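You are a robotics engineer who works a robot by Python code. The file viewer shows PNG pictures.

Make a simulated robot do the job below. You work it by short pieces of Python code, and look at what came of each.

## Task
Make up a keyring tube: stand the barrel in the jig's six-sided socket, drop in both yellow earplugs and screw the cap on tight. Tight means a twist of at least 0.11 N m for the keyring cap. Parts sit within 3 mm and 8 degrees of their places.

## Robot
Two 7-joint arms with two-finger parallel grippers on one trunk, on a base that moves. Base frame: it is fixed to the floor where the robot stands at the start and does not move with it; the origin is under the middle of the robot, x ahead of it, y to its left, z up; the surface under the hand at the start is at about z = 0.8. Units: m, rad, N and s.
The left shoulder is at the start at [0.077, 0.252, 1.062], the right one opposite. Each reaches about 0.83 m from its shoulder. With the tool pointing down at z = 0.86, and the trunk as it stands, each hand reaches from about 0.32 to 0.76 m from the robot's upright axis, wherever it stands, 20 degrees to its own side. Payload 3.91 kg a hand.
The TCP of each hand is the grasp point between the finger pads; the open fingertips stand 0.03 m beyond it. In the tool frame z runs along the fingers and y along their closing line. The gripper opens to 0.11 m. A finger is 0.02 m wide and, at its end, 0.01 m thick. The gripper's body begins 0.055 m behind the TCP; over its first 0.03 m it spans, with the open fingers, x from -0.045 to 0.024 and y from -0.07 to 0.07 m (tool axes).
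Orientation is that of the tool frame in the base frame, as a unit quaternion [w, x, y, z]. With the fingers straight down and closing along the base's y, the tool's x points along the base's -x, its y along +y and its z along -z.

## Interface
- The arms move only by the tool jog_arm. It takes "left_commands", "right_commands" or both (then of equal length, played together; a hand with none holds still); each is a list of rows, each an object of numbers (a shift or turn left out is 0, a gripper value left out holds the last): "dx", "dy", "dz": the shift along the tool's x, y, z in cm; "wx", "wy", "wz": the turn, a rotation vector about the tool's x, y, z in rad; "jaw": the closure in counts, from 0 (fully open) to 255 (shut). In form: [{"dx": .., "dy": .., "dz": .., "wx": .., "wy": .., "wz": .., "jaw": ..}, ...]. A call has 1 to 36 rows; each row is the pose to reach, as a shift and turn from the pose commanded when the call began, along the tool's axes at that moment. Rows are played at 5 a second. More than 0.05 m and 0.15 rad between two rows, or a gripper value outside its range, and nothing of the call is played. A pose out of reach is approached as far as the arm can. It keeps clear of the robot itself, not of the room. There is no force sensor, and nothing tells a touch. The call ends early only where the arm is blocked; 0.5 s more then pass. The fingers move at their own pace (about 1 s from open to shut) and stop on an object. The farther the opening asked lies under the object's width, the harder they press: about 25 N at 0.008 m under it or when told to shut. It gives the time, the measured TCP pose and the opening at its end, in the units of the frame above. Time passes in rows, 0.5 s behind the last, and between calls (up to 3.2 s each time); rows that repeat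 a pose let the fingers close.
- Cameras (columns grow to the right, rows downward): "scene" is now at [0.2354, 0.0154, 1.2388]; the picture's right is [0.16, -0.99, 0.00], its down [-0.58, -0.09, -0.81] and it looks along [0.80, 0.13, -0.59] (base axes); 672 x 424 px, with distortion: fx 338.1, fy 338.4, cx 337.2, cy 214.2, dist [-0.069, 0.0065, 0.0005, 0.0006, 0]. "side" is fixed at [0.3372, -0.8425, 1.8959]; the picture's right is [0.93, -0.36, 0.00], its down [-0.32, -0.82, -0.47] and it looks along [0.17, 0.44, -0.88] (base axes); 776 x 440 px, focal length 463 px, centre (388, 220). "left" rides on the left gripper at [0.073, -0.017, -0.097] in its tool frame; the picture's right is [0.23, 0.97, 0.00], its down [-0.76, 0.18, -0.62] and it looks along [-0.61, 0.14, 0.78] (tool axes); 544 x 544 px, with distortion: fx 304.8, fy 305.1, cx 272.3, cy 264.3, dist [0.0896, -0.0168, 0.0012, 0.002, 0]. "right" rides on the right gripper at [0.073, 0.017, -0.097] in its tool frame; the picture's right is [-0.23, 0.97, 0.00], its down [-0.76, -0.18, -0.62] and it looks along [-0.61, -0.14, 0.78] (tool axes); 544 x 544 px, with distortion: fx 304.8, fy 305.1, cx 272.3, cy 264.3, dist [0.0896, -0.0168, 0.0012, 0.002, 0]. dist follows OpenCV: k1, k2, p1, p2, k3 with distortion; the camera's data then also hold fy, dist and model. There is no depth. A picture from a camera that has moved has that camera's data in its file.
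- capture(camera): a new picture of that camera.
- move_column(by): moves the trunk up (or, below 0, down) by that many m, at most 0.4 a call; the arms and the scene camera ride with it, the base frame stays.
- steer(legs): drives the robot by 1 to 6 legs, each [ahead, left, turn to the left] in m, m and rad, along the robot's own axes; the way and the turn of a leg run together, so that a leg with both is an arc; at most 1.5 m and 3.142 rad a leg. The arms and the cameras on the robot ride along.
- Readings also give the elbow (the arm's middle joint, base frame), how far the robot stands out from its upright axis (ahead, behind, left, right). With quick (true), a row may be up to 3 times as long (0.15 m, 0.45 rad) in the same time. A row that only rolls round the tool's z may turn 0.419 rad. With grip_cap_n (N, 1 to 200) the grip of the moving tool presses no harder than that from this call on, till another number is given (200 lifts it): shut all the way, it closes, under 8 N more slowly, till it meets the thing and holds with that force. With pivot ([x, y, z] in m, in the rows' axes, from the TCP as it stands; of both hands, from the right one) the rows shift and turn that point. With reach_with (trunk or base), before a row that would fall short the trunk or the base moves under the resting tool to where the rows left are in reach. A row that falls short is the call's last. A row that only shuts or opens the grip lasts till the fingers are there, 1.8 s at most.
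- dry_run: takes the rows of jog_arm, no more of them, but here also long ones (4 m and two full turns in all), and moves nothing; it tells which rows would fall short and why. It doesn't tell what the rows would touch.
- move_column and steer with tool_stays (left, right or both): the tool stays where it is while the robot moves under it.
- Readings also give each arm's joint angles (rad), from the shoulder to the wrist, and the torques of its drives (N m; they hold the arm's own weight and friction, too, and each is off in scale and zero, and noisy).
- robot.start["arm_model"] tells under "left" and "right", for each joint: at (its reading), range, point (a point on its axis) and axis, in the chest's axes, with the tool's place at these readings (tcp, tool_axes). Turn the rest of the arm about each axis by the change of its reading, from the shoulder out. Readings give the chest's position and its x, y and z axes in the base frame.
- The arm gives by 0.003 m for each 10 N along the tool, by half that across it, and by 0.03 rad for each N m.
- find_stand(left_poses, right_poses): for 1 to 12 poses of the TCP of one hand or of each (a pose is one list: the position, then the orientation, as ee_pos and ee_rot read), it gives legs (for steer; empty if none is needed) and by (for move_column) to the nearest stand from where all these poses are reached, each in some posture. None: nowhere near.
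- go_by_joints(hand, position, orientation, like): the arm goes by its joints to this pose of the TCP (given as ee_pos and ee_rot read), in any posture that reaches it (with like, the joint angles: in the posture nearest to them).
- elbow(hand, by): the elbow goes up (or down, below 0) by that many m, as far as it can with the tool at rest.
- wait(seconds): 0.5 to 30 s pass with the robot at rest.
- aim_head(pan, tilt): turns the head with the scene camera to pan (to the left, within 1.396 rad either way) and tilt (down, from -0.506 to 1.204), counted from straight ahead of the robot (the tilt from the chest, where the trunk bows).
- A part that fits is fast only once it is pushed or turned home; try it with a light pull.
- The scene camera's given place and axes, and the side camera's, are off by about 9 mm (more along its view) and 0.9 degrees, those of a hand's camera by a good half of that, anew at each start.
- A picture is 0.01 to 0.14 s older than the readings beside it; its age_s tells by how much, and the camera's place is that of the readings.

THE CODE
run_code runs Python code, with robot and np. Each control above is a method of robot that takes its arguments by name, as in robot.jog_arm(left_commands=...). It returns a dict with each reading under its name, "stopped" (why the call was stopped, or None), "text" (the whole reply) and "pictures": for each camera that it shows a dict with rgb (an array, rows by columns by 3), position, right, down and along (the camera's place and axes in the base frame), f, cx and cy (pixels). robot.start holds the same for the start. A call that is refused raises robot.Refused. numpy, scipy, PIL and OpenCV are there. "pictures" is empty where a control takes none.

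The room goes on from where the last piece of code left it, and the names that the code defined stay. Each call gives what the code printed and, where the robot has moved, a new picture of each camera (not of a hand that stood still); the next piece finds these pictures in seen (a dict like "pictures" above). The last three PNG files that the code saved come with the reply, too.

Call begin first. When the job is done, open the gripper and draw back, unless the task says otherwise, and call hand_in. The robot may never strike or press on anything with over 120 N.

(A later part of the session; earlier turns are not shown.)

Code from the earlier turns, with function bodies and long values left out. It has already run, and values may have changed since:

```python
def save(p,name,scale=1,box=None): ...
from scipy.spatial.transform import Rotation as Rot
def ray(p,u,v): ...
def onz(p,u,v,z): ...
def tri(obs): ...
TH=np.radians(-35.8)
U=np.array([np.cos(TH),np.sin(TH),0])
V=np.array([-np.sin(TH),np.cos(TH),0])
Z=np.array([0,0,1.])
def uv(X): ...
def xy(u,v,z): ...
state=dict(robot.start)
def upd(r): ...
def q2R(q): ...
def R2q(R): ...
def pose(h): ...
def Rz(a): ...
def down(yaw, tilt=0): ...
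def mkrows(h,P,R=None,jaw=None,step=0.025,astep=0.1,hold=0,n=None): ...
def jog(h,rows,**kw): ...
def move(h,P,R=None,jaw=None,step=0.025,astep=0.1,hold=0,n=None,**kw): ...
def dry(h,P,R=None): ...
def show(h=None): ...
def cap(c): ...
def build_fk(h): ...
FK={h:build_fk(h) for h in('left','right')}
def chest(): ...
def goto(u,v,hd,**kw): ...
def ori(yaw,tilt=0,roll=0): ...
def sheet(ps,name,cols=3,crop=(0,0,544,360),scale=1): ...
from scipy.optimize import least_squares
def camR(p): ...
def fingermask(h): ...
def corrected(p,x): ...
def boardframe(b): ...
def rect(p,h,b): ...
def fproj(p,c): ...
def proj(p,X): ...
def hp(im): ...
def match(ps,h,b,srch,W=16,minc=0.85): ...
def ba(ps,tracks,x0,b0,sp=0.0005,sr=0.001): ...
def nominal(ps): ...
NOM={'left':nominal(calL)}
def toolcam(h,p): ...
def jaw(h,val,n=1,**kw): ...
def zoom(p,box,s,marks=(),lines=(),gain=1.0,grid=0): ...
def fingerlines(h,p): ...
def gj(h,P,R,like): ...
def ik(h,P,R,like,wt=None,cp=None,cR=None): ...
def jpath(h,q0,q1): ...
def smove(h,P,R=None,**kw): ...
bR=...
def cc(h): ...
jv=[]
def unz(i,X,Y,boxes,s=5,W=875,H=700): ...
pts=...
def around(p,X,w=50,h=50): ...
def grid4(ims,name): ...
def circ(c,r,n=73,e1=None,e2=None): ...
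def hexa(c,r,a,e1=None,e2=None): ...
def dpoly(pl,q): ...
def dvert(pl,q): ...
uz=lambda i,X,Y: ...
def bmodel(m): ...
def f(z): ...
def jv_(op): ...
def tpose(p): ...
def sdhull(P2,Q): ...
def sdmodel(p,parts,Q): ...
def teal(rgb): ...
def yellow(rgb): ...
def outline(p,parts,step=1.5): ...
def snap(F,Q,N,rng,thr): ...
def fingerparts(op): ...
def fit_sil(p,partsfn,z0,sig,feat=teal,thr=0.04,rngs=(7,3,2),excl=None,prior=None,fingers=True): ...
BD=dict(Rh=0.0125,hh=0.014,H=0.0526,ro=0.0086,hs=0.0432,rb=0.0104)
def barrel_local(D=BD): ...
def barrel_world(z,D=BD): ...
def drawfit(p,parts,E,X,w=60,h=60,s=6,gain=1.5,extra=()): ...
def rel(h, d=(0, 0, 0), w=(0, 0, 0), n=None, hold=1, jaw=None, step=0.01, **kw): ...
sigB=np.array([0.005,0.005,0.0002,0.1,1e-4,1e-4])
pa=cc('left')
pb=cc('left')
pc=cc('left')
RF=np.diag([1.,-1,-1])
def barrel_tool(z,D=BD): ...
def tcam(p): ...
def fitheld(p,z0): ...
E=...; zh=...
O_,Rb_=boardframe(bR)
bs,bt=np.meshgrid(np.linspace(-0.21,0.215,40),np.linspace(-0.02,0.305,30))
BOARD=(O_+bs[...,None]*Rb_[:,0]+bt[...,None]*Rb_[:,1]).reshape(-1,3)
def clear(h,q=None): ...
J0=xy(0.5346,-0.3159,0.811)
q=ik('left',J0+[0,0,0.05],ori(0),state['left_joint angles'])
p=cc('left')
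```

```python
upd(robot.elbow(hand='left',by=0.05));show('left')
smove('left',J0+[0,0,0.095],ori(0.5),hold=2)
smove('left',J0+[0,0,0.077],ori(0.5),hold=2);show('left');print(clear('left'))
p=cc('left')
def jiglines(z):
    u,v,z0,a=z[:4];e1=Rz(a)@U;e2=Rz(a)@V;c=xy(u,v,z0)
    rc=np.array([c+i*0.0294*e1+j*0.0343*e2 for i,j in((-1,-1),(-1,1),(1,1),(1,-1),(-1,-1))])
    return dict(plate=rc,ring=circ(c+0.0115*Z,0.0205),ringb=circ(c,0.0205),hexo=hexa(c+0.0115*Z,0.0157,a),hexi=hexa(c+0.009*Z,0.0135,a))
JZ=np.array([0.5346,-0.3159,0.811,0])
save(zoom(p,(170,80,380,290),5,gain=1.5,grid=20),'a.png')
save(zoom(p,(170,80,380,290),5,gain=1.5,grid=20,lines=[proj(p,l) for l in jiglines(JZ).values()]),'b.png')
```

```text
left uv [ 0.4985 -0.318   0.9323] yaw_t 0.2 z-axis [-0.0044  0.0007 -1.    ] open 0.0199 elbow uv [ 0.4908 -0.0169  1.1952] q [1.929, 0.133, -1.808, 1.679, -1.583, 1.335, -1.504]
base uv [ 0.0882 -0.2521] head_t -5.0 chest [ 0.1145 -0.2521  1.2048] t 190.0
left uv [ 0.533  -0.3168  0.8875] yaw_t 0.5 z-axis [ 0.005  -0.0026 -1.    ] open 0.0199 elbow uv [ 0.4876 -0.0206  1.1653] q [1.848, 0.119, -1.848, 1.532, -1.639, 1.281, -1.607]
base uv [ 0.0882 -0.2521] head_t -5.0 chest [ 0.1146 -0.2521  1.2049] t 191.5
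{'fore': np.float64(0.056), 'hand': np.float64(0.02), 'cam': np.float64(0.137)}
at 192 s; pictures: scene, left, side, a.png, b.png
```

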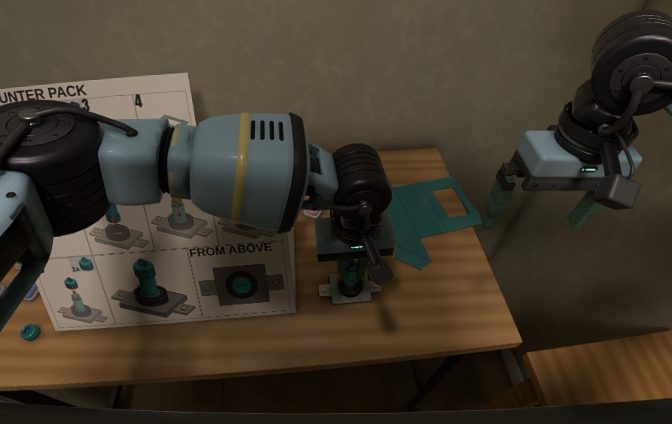

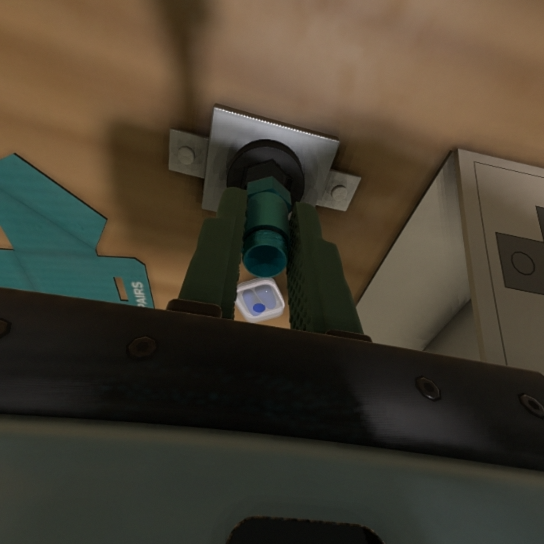

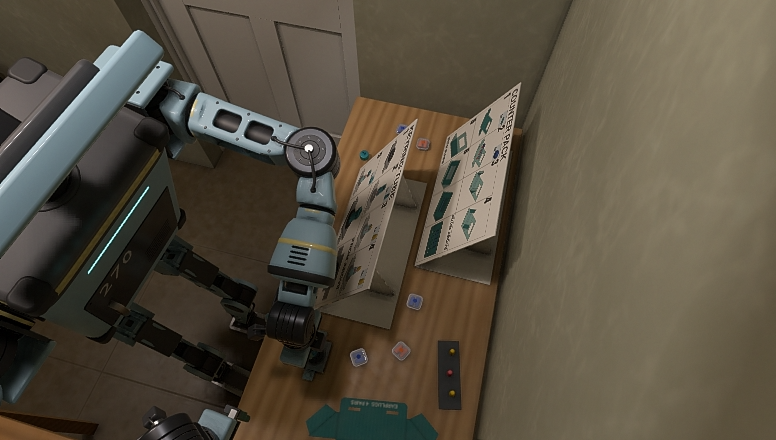

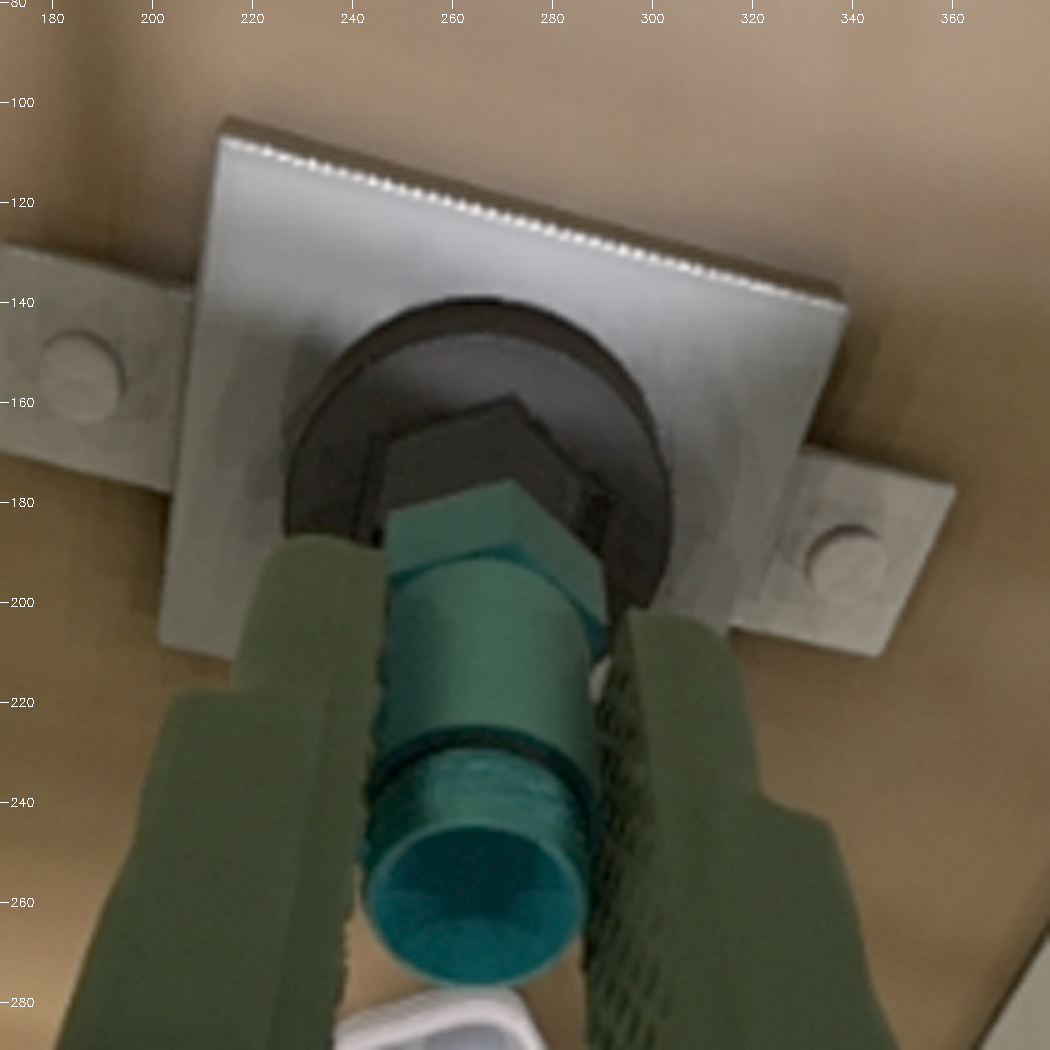

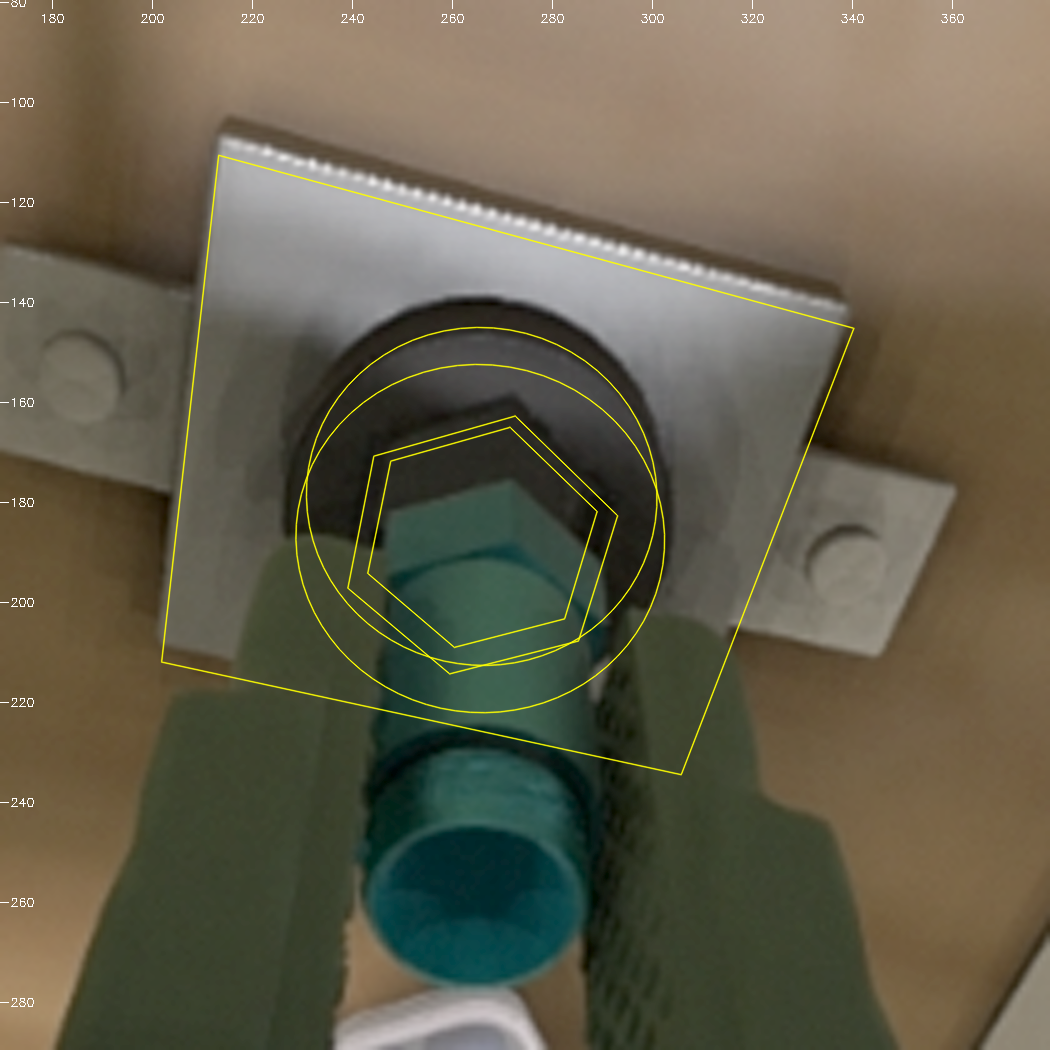

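```python
def dark(rgb): return -np.log(rgb.astype(np.float32).sum(2)/3+5)
def greyness(rgb):
    a=rgb.astype(np.float32);return -(a[...,0]-a[...,2])/(a.sum(2)/3+10)
def ringparts(z): c=xy(*z[:3]);return [np.vstack([circ(c,z[3]),circ(c+z[4]*Z,z[3])])]
Es=[]
for q in jv:
    z,sd,E,res=fit_sil(q,ringparts,[0.5346,-0.3159,0.811,0.0215,0.0115],np.array([0.003,0.003,0.0001,0.002,0.0005]),feat=dark,thr=0.04);Es.append(E);print(z,len(E),res)
jb=[(200,130,375,270),(195,135,370,275),(215,150,390,290),(200,105,375,245)]
def f(z):
    r=[];e=z[7:].reshape(4,3)
    for i,q in enumerate(jv):
        c=np.array([0.5346,-0.3159,0.811])+e[i]
        r+=list(sdmodel(q,ringparts(np.r_[c,z[0],z[1]]),Es[i])/0.4*0.3)
        for k,(a,b_) in dict(c_near_right=(-1,-1),c_near_left=(-1,1),c_far_left=(1,1),c_far_right=(1,-1)).items():
            X=xy(*c)+Rz(z[4])@(a*z[2]*U+b_*z[3]*V);r+=list((proj(q,X)[0]-unz(i,*pts[k][i],jb))/0.4)
        for k,ang in(('hextop_farright',-60),('hextop_farleft',60)):
            if i==2 and k=='hextop_farleft': ang=0
            P_=hexa(xy(*c)+z[1]*Z,z[5],z[4]);r+=list(dvert(proj(q,P_),np.array(unz(i,*pts[k][i],jb)))/0.6)
        for k in('hexbot_far','hexbot_farleft','hexbot_farright'):
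            P_=hexa(xy(*c),z[6],z[4]);r+=list(dvert(proj(q,P_),np.array(unz(i,*pts[k][i],jb)))/0.5)
    return np.r_[r,e.ravel()/0.0008]
s=least_squares(f,np.r_[0.0215,0.0115,0.0294,0.0343,0,0.0157,0.0135,np.zeros(12)],x_scale=0.001,loss='soft_l1');JD=s.x[:7];print('R,h,hu,hv,a,Ro,Ri',JD,s.x[7:].reshape(4,3))
```

```text
[ 0.5343 -0.317   0.811   0.0219  0.0116] 136 0.00675236349928782
[ 0.5353 -0.3162  0.811   0.0218  0.0115] 140 0.010169369455915445
[ 0.5349 -0.3147  0.811   0.022   0.0116] 134 0.009491994263766346
[ 0.5356 -0.3158  0.811   0.0221  0.0113] 156 0.016535107453927167
R,h,hu,hv,a,Ro,Ri [0.0218 0.0122 0.0293 0.0342 0.0013 0.0156 0.0137] [[-0.0007 -0.001   0.0001]
 [ 0.0006 -0.0003 -0.0005]
 [-0.0001  0.0009  0.0002]
 [ 0.0006  0.0004  0.0004]]
at 192 s; pictures: none, as the robot has not moved
```

```python
def jiglines(z):
    u,v,z0,a=z[:4];e1=Rz(a)@U;e2=Rz(a)@V;c=xy(u,v,z0)
    rc=np.array([c+i*0.0294*e1+j*0.0343*e2 for i,j in((-1,-1),(-1,1),(1,1),(1,-1),(-1,-1))])
    return dict(plate=rc,ring=circ(c+0.012*Z,0.0219),ringb=circ(c,0.0219),hexo=hexa(c+0.012*Z,0.0156,a),hexi=hexa(c+0.0095*Z,0.0137,a))
def fitjig(p,z0,occ=None,sz=0.0005):
    F=dark(p['rgb']);G=greyness(p['rgb']);z=np.array(z0,float);tq=toolcam(p['h'],p)
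    def plate(z):
        rc=jiglines(z)['plate'][:4];return [np.vstack([rc,rc-0.008*Z])]
    ring=lambda z:ringparts(np.r_[z[:3],0.0219,0.012])
    def keep(Q,N):
        ok=sdmodel(tq,fingerparts(p['open']),Q)>3
        if occ is not None: ok&=occ(Q)>3
        return Q[ok],N[ok]
    for rng in(7,3,2):
        E1=snap(F,*keep(*outline(p,ring(z))),rng,0.05)
        Q,N=keep(*outline(p,[jiglines(z)['plate'][:4]]))
        # only the edges of the plate's top whose side face is hidden, and not where the ears or the ring lie
        ok=sdmodel(p,plate(z),Q)>-0.4
        Xw=np.array([uv(onz(p,*q,z[2])) for q in Q]);ok&=(np.abs(Xw[:,0]-z[0])>0.013)&(sdmodel(p,ring(z),Q)>3)
        E2=snap(G,Q[ok],N[ok],rng,0.02)
        def f(z):
            r=np.r_[sdmodel(p,ring(z),E1),sdmodel(p,[jiglines(z)['plate'][:4]],E2)]/0.4;r=np.sign(r)*np.sqrt(2*np.log1p(r*r/2))
            return np.r_[r*0.5,(z-z0)/np.array([0.005,0.005,sz,0.02])]
        z=least_squares(f,z,x_scale=0.001).x
    return z,np.vstack([E1,E2])
def barrel_offset(p,zh):
    tq=tcam(p);z,E=fitjig(p,JZ,occ=lambda Q:sdmodel(tq,barrel_tool(zh),Q))
    tp,tR=tpose(p);foot=tp+tR@zh[:3];d=xy(*z[:3])-foot
    yawt=np.arctan2(-tR[1,0],-tR[0,0])-TH+zh[3]
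    print('jig',z,'foot->floor (uvz mm)',uv(d)*1000,'hex yaw diff deg',np.degrees(z[3]-yawt),'tool z',uv(tR[:,2]))
    save(zoom(p,(170,80,380,290),5,gain=1.6,grid=20,marks=E,lines=[proj(p,l) for l in jiglines(z).values()]),'a.png')
    return d,z,tR
d,z,tR=barrel_offset(p,zh)
```

```text
jig [ 0.5333 -0.3167  0.8106 -0.0083] foot->floor (uvz mm) [  0.1975  -0.7858 -25.5578] hex yaw diff deg -0.5421345679599029 tool z [ 0.0044 -0.0025 -1.    ]
at 192 s; pictures: a.png
```

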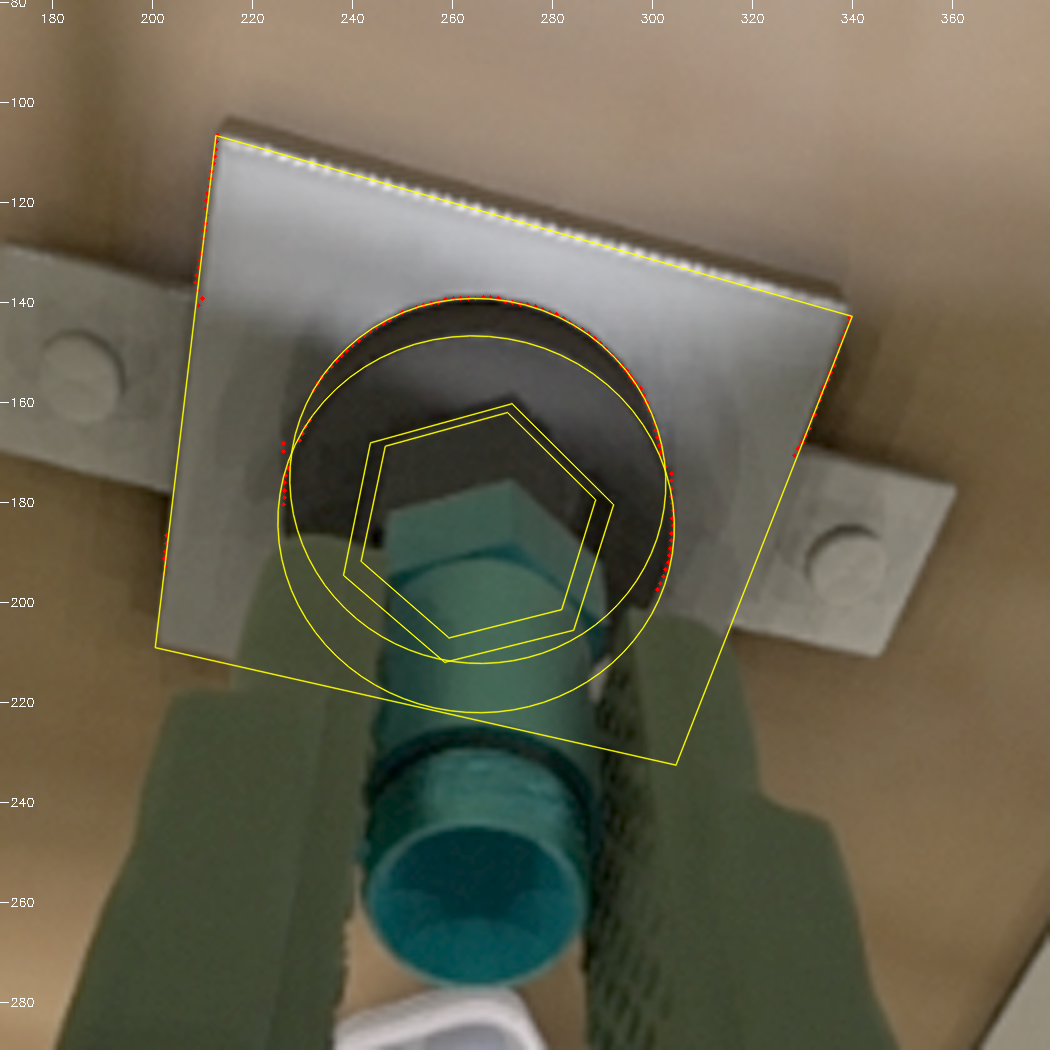

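```python
def relw(h,dw,yaw=0,**kw):
    # shift given in the table frame (u,v,z), turn about the vertical in degrees
    R=pose(h)[1];return rel(h,R.T@xy(*dw),R.T@np.array([0,0,np.radians(yaw)]),**kw)
relw('left',(0.0003,-0.0007,-0.011),yaw=-0.4,hold=2,step=0.005)
p=cc('left');show('left');d,z,tR=barrel_offset(p,zh)
print(state['left_joint torques'])
```

```text
left uv [ 0.5349 -0.3155  0.8757] yaw_t 0.5 z-axis [ 0.005  -0.0026 -1.    ] open 0.0199 elbow uv [ 0.4874 -0.0231  1.1597] q [1.829, 0.112, -1.859, 1.511, -1.651, 1.267, -1.616]
base uv [ 0.0882 -0.2521] head_t -5.0 chest [ 0.1146 -0.2521  1.2049] t 192.6
jig [ 0.5342 -0.3168  0.8111 -0.0062] foot->floor (uvz mm) [ -1.6705  -0.3519 -15.0902] hex yaw diff deg -0.42686528920814465 tool z [ 0.0067 -0.0005 -1.    ]
[11.74, -1.16, 6.0, -0.02, 0.0, 0.18, 0.3]
at 193 s; pictures: scene, left, side, a.png
```

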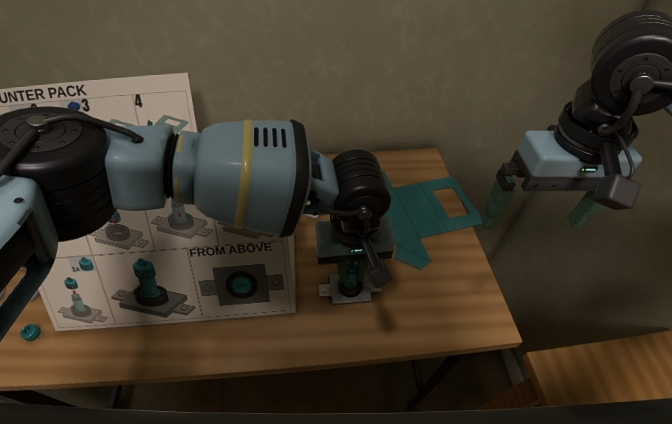

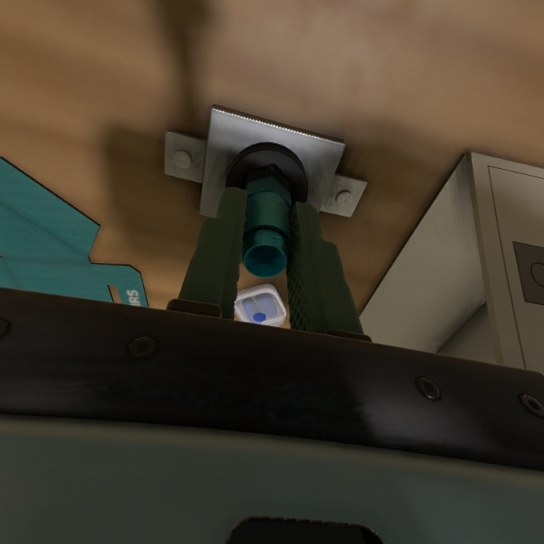

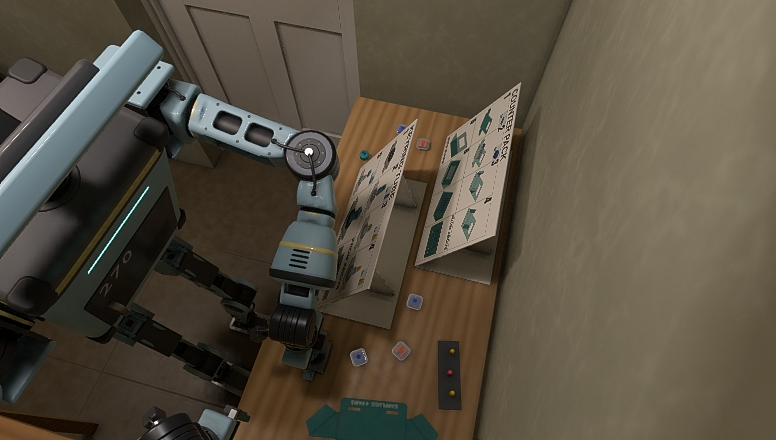

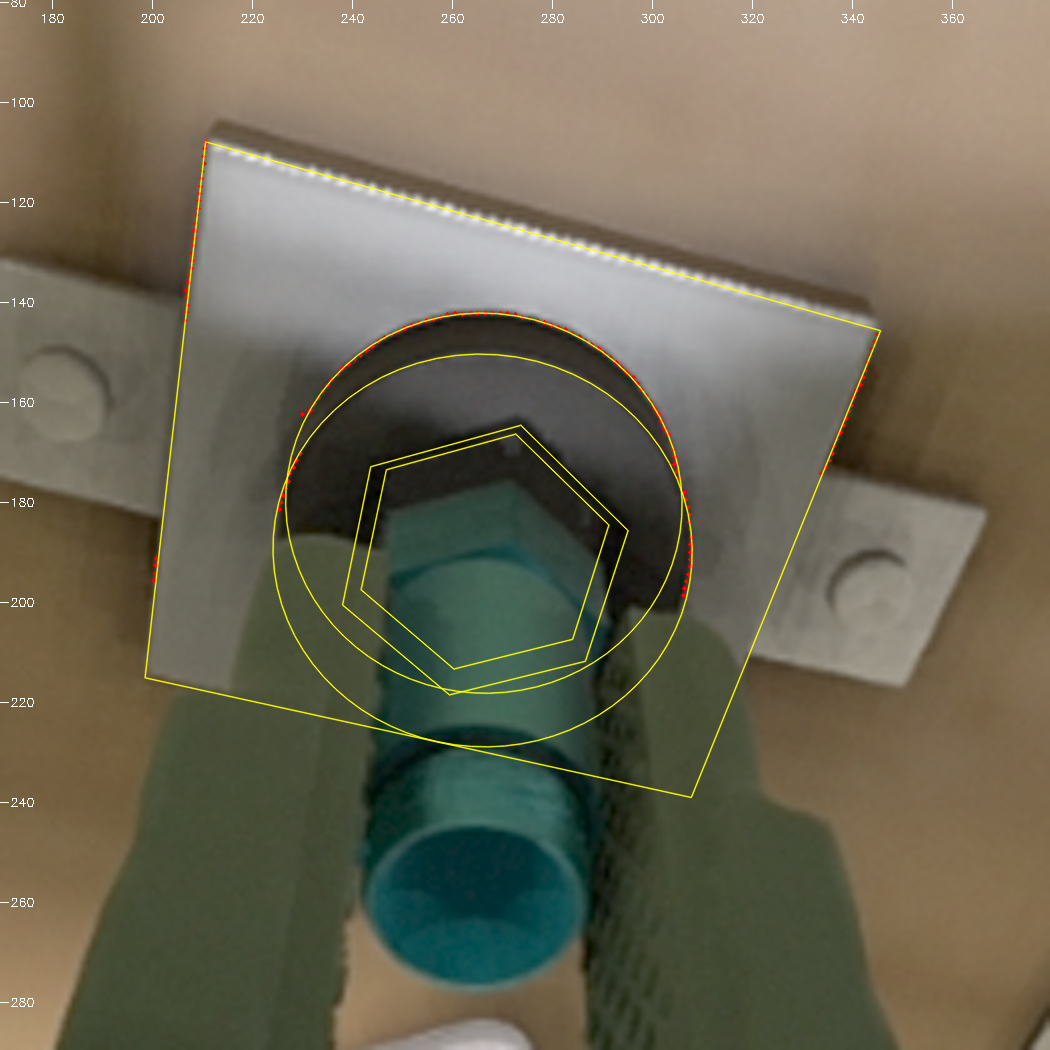

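```python
relw('left',(-0.0013,-0.0003,-0.001),hold=3)
p=cc('left');show('left');d,z,tR=barrel_offset(p,zh)
print(state['left_joint torques'])
```

```text
left uv [ 0.5337 -0.3157  0.8761] yaw_t 0.5 z-axis [ 0.005  -0.0026 -1.    ] open 0.0199 elbow uv [ 0.4883 -0.0225  1.1606] q [1.827, 0.112, -1.861, 1.513, -1.653, 1.265, -1.613]
base uv [ 0.0882 -0.2521] head_t -5.0 chest [ 0.1146 -0.2521  1.2048] t 193.5
jig [ 0.5343 -0.315   0.8101 -0.0026] foot->floor (uvz mm) [ -0.6833  -0.4316 -13.5624] hex yaw diff deg -0.3163112438403194 tool z [ 0.006  -0.0028 -1.    ]
[11.56, -1.18, 6.0, -0.25, -0.01, 0.19, 0.3]
at 194 s; pictures: scene, side, a.png
```

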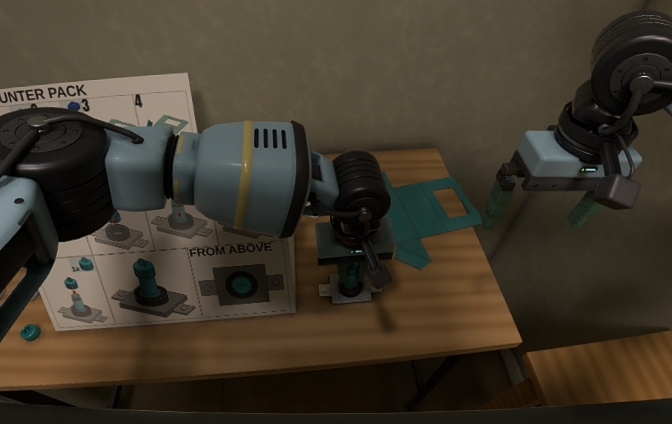

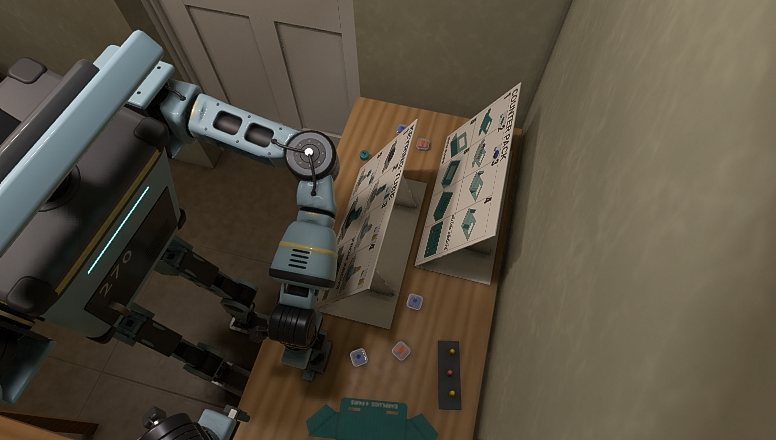

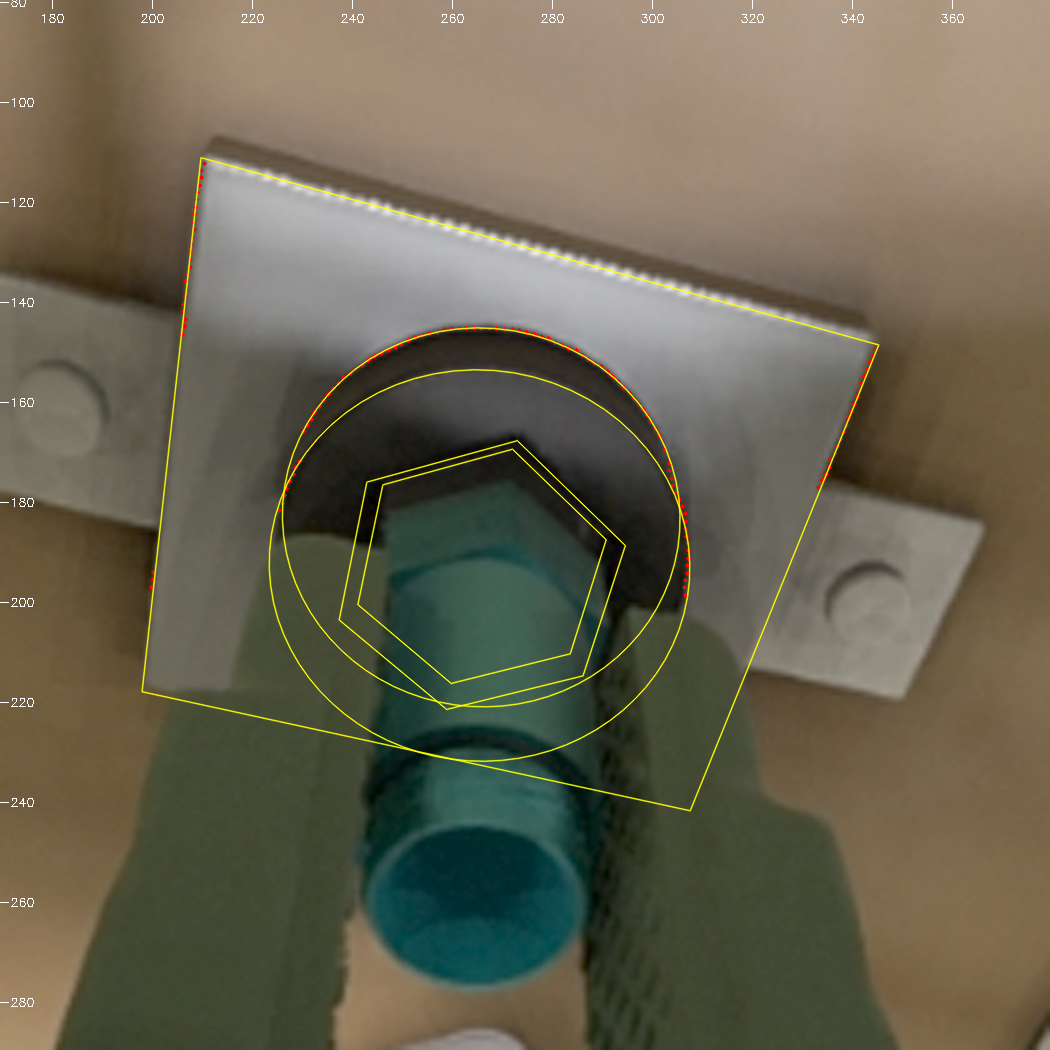

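```python
for k,dw in enumerate([(-0.0004,-0.0003,-0.005),(0,0,-0.005),(0,0,-0.003)]):
    relw('left',dw,hold=2,step=0.002)
    p=cc('left');d,z,tR=barrel_offset(p,zh);print(uv(pose('left')[0]),state['left_joint torques'],state['left_opening'])
    zz=fitheld(p,zh)[0];print(' in hand',zz[:3]*1000)
```

```text
jig [ 0.5336 -0.3169  0.811  -0.0056] foot->floor (uvz mm) [-0.2083 -0.4907 -9.264 ] hex yaw diff deg -0.2621519064233929 tool z [ 0.0032 -0.0017 -1.    ]
[ 0.5341 -0.3166  0.8701] [11.46, -1.66, 5.95, -0.15, -0.01, 0.18, 0.3] 0.0199
 in hand [-1.325   0.1338 50.9627]
jig [ 0.5357 -0.3151  0.8109 -0.0015] foot->floor (uvz mm) [-0.5143  0.0832 -4.5775] hex yaw diff deg -0.27298119328342174 tool z [ 0.0065 -0.0001 -1.    ]
[ 0.5328 -0.3163  0.8658] [11.2, -1.33, 6.09, -0.07, 0.11, 0.13, 0.29] 0.0199
 in hand [-1.0808  0.1794 50.8595]
jig [ 0.5346 -0.3165  0.8103 -0.0011] foot->floor (uvz mm) [-0.5877 -0.0238 -0.8414] hex yaw diff deg -0.15371744375843527 tool z [ 0.0063 -0.0013 -1.    ]
[ 0.5345 -0.3165  0.8617] [11.63, -1.67, 5.85, -0.1, -0.04, 0.17, 0.3] 0.0199
 in hand [-1.1784  0.264  50.9116]
at 197 s; pictures: scene, left, side, a.png
```

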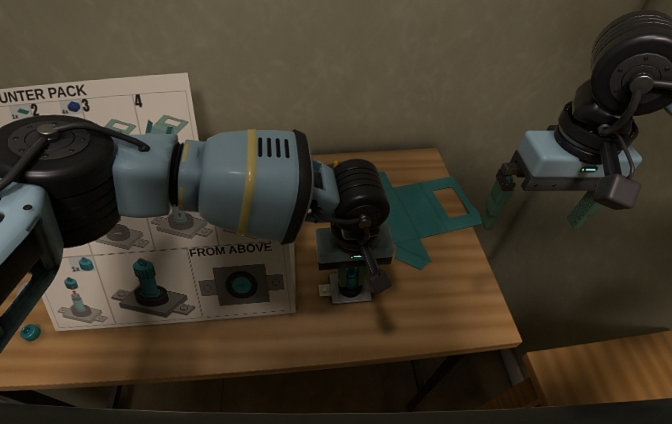

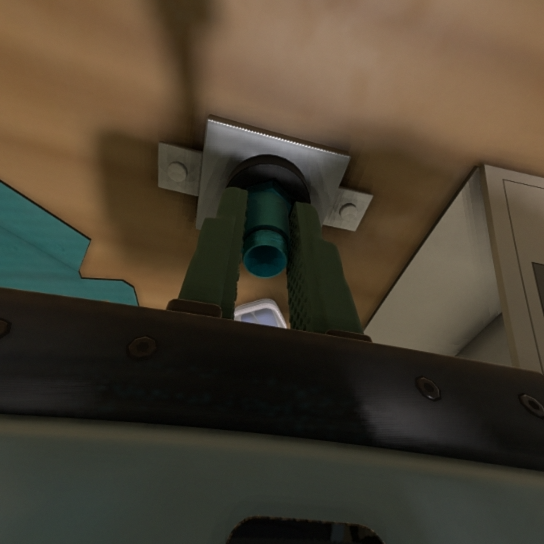

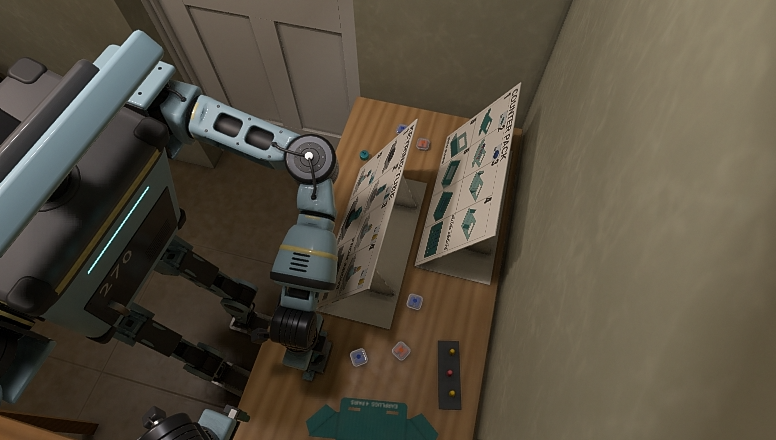

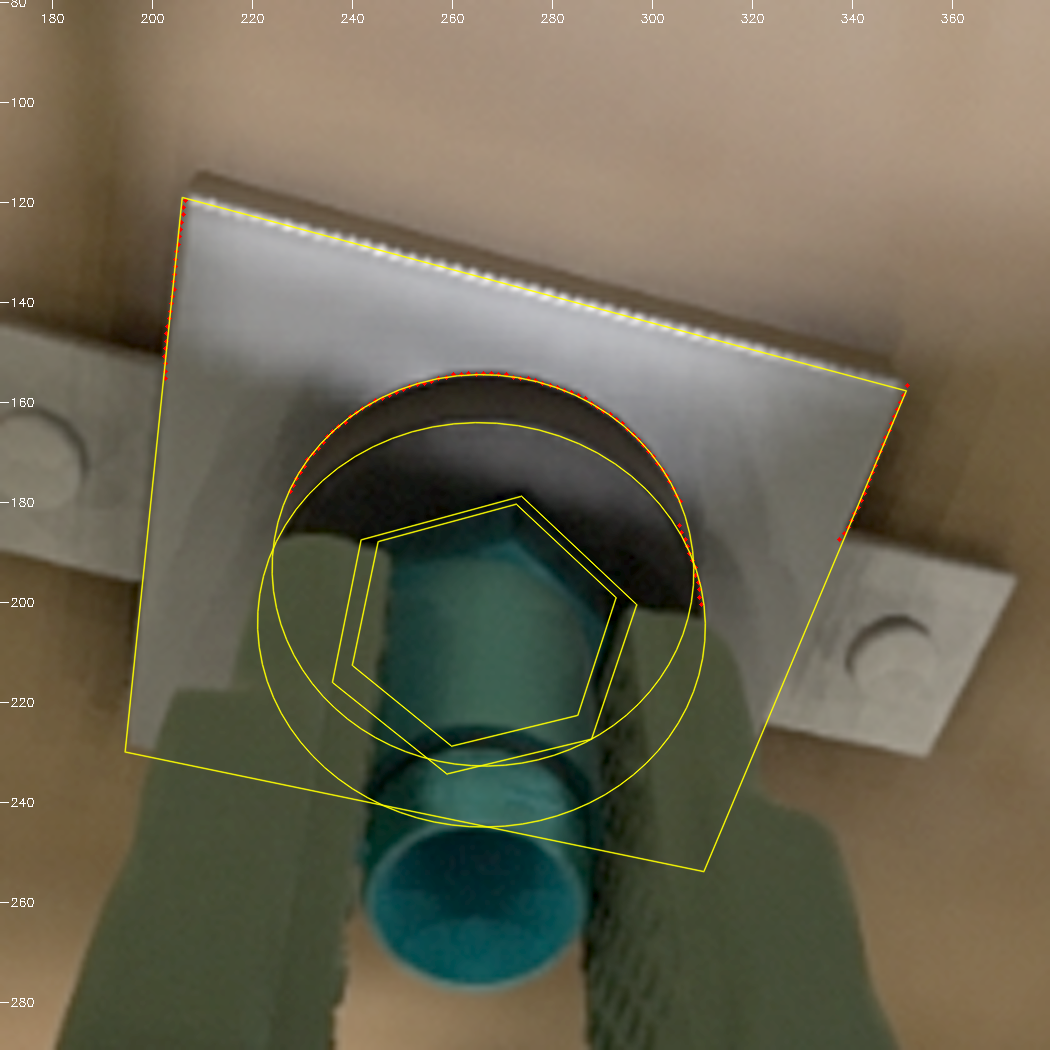

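```python
for k in range(3):
    relw('left',(0,0,-0.0015),hold=2,step=0.001)
    p=cc('left');d,z,tR=barrel_offset(p,zh);print(uv(pose('left')[0]),state['left_joint torques'],state['left_opening'])
    if state['left_joint torques'][0]<10.0: break
```

```text
jig [ 0.5344 -0.3155  0.8104  0.0014] foot->floor (uvz mm) [-0.7875  0.1472  1.1069] hex yaw diff deg -0.21292095424769528 tool z [ 0.0064  0.0014 -1.    ]
[ 0.5332 -0.3166  0.8595] [11.42, -2.31, 6.13, 0.34, 0.0, -0.11, 0.33] 0.0199
jig [ 0.534  -0.3182  0.811   0.0007] foot->floor (uvz mm) [-0.646   0.1458  1.6893] hex yaw diff deg -0.1124135556178909 tool z [ 0.0043 -0.0011 -1.    ]
[ 0.5332 -0.3165  0.859 ] [11.06, -1.31, 5.67, -0.19, 0.02, 0.09, 0.28] 0.0199
jig [ 0.5341 -0.3183  0.811   0.0002] foot->floor (uvz mm) [-0.6319  0.1373  1.6899] hex yaw diff deg -0.16427155707139976 tool z [ 0.0039 -0.0014 -1.    ]
[ 0.5335 -0.3151  0.8592] [10.33, -1.68, 4.76, -0.19, -0.04, 0.09, 0.31] 0.0199
at 199 s; pictures: scene, side, a.png
```

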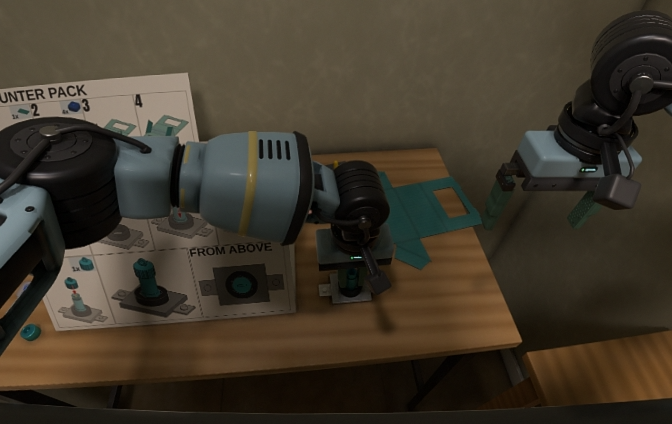

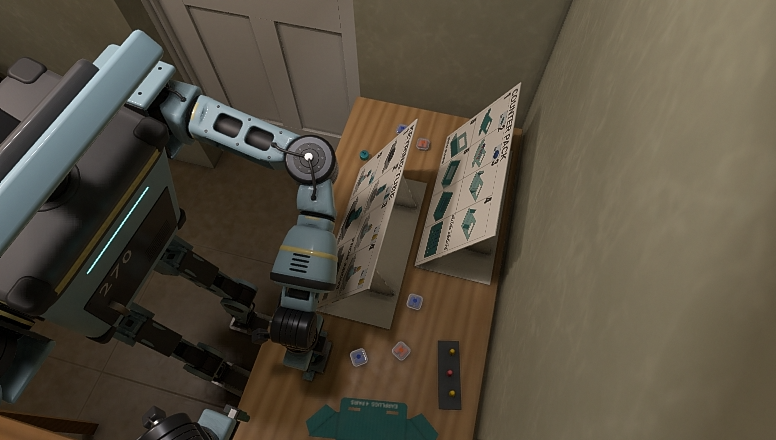

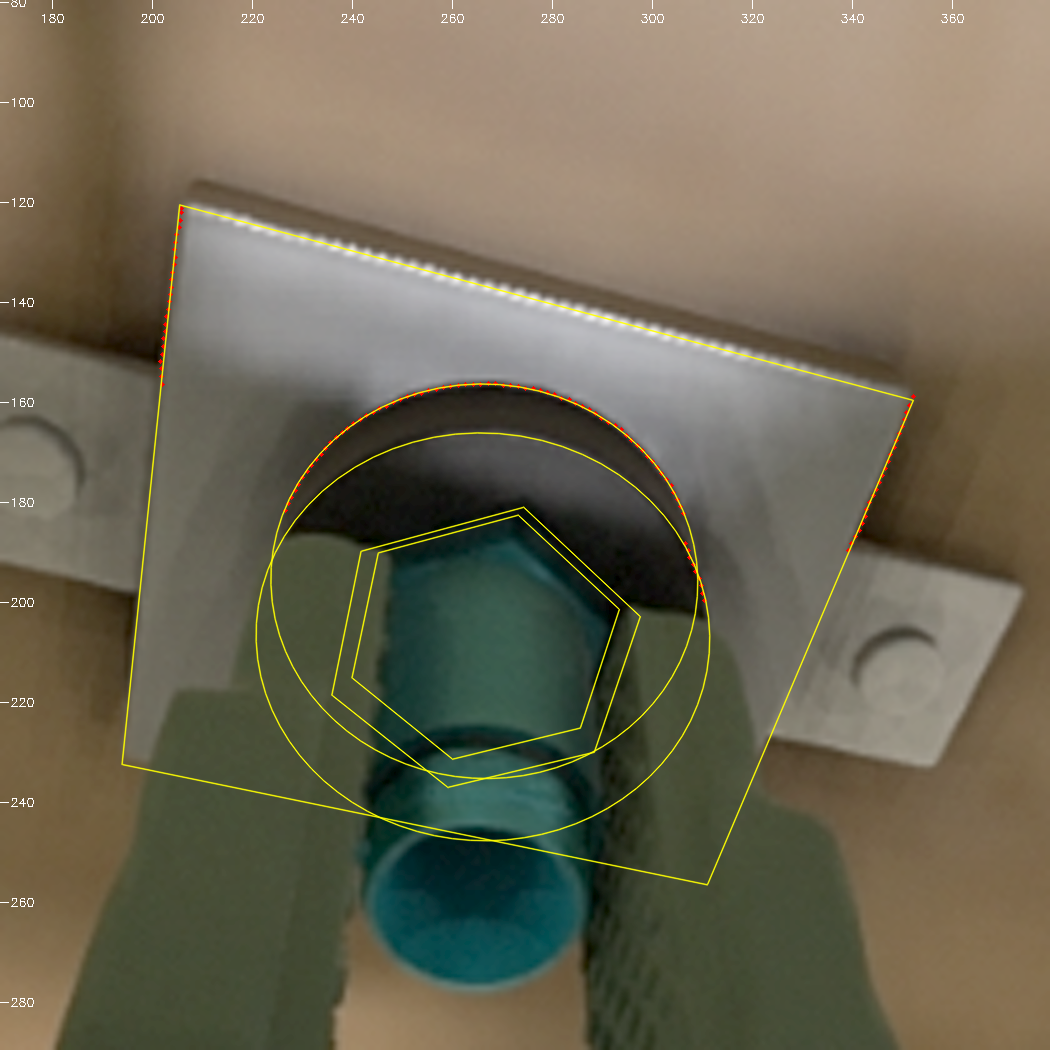

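```python
relw('left',(0,0,0.001),hold=1)
jaw('left',jv_(0.045),3)
p1=cc('left')
relw('left',(0,0,0.06),hold=2,step=0.015);show('left')
p2=cc('left')
BW=np.array([0.5343,-0.3163,0.809,0,0,0])
ims=[]
for q in(p1,p2):
    z,sd,E,res=fit_sil(q,lambda z:barrel_world(z)[1:],BW,sigB,excl=lambda Q:sdhull(proj(q,barrel_world(BW)[0]),Q)>1);zj,_=fitjig(q,[0.5343,-0.3163,0.809,0],occ=lambda Q:sdmodel(q,barrel_world(z),Q));print(z[:3],zj)
    ims.append(drawfit(q,barrel_world(z),E,xy(0.5343,-0.3163,0.83),75,75,extra=[proj(q,l) for l in jiglines(zj).values()]))
save(np.hstack(ims),'a.png')
```

```text
left uv [ 0.534  -0.3144  0.9186] yaw_t 0.2 z-axis [ 0.005  -0.0026 -1.    ] open 0.0451 elbow uv [ 0.49   -0.0181  1.1845] q [1.892, 0.133, -1.808, 1.564, -1.6, 1.328, -1.607]
base uv [ 0.0882 -0.2521] head_t -5.0 chest [ 0.1153 -0.2521  1.2045] t 202.5
[ 0.5328 -0.3151  0.809 ] [ 0.5342 -0.3145  0.8081  0.0052]
[ 0.5344 -0.3162  0.809 ] [ 0.5352 -0.3152  0.8095  0.0028]
at 203 s; pictures: scene, left, side, a.png
```

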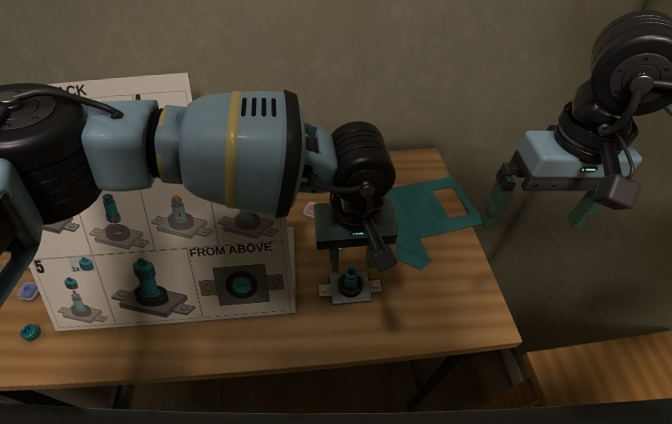

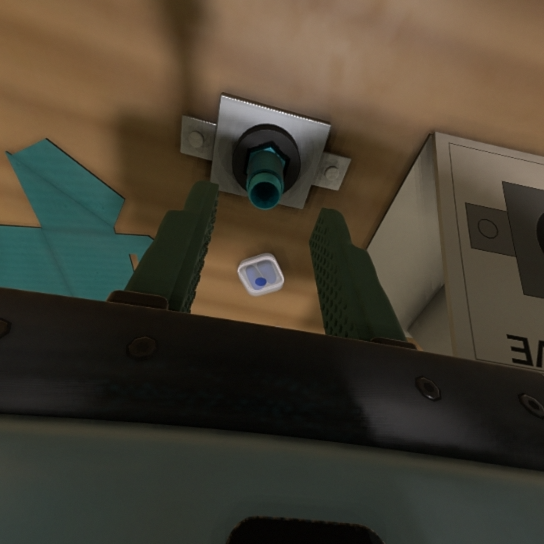

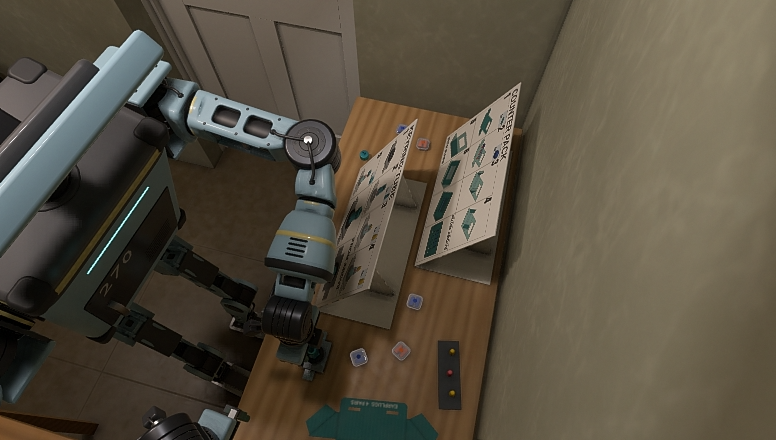

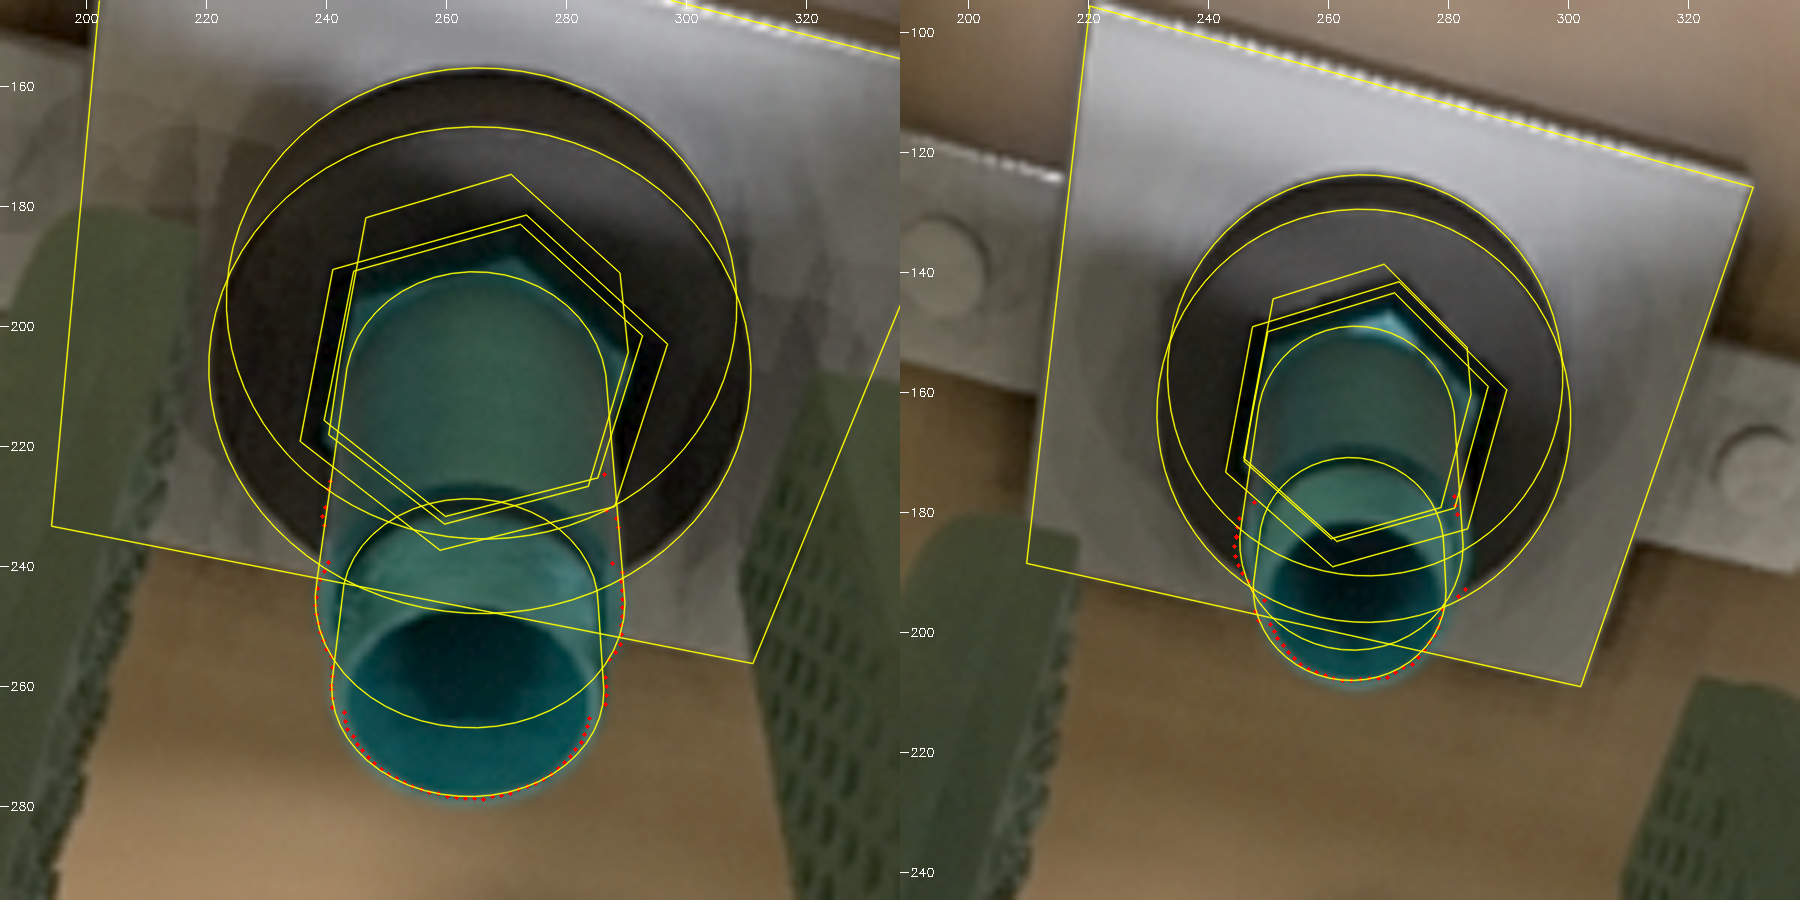

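```python
smove('left',xy(0.47,-0.30,1.02),ori(0))
smove('left',xy(0.46,-0.12,1.15),ori(0));show('left');print(clear('left'))
smove('right',xy(0.49,-0.60,1.05),ori(-5));show('right')
# predicted places after the base move
def predict(u,v,hd):
    b=state['robot x, y, heading'];R=Rz(TH+np.radians(hd)-b[2]);f=lambda X:uv(R@(np.array(X)-[b[0],b[1],0])+xy(u,v,0))
    for k in('left_ee_pos','left_elbow','right_ee_pos','right_elbow'): print(k,f(state[k]))
    cp,cR=chest();return xy(*f(cp)),R@cR
cp,cR=predict(0.17,-0.17,18)
for P,t in(((0.85,-0.225,0.845),10),((0.865,-0.315,0.845),10),((0.534,-0.316,0.90),10)):
    print(ik('right',xy(*P),ori(0,t),state['right_joint angles'],cp=cp,cR=cR))
```

```text
left uv [ 0.4585 -0.121   1.1512] yaw_t 0.2 z-axis [-0.0057  0.0045 -1.    ] open 0.0451 elbow uv [0.4146 0.1829 1.2958] q [2.271, 0.761, -1.508, 2.157, -1.173, 1.684, -1.621]
base uv [ 0.0883 -0.2522] head_t -5.0 chest [ 0.1134 -0.2517  1.2072] t 206.4
{'fore': np.float64(0.247), 'hand': np.float64(0.144), 'cam': np.float64(0.285)}
right uv [ 0.4885 -0.601   1.0512] yaw_t -4.7 z-axis [-0.0025  0.0014 -1.    ] open 0.1098 elbow uv [ 0.2563 -0.8024  1.2392] q [2.15, 1.101, -1.738, 2.009, -1.452, 1.569, -2.251]
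base uv [ 0.0882 -0.2521] head_t -5.0 chest [ 0.1132 -0.2512  1.2072] t 207.6
left_ee_pos [0.46   0.0968 1.1502]
left_elbow [0.3005 0.3579 1.2958]
right_ee_pos [ 0.6747 -0.3348  1.0512]
right_elbow [ 0.5396 -0.6109  1.2392]
(array([ 1.7384,  0.5046, -1.8241,  1.0767, -1.698 ,  1.0998, -2.1815]), np.float64(3.8566865421787906e-05), array([ 0.6145, -0.4308,  1.1414]))
(array([ 1.7378,  0.681 , -1.8253,  1.1143, -1.668 ,  1.0632, -2.3285]), np.float64(3.572428083173034e-05), array([ 0.6035, -0.4885,  1.146 ]))
(array([ 1.7259,  1.1087, -1.875 ,  2.5133, -2.1721,  1.409 , -1.3385]), np.float64(0.0017948622606112452), array([ 0.5363, -0.6132,  1.1601]))
at 208 s; pictures: scene, right, left, side
```

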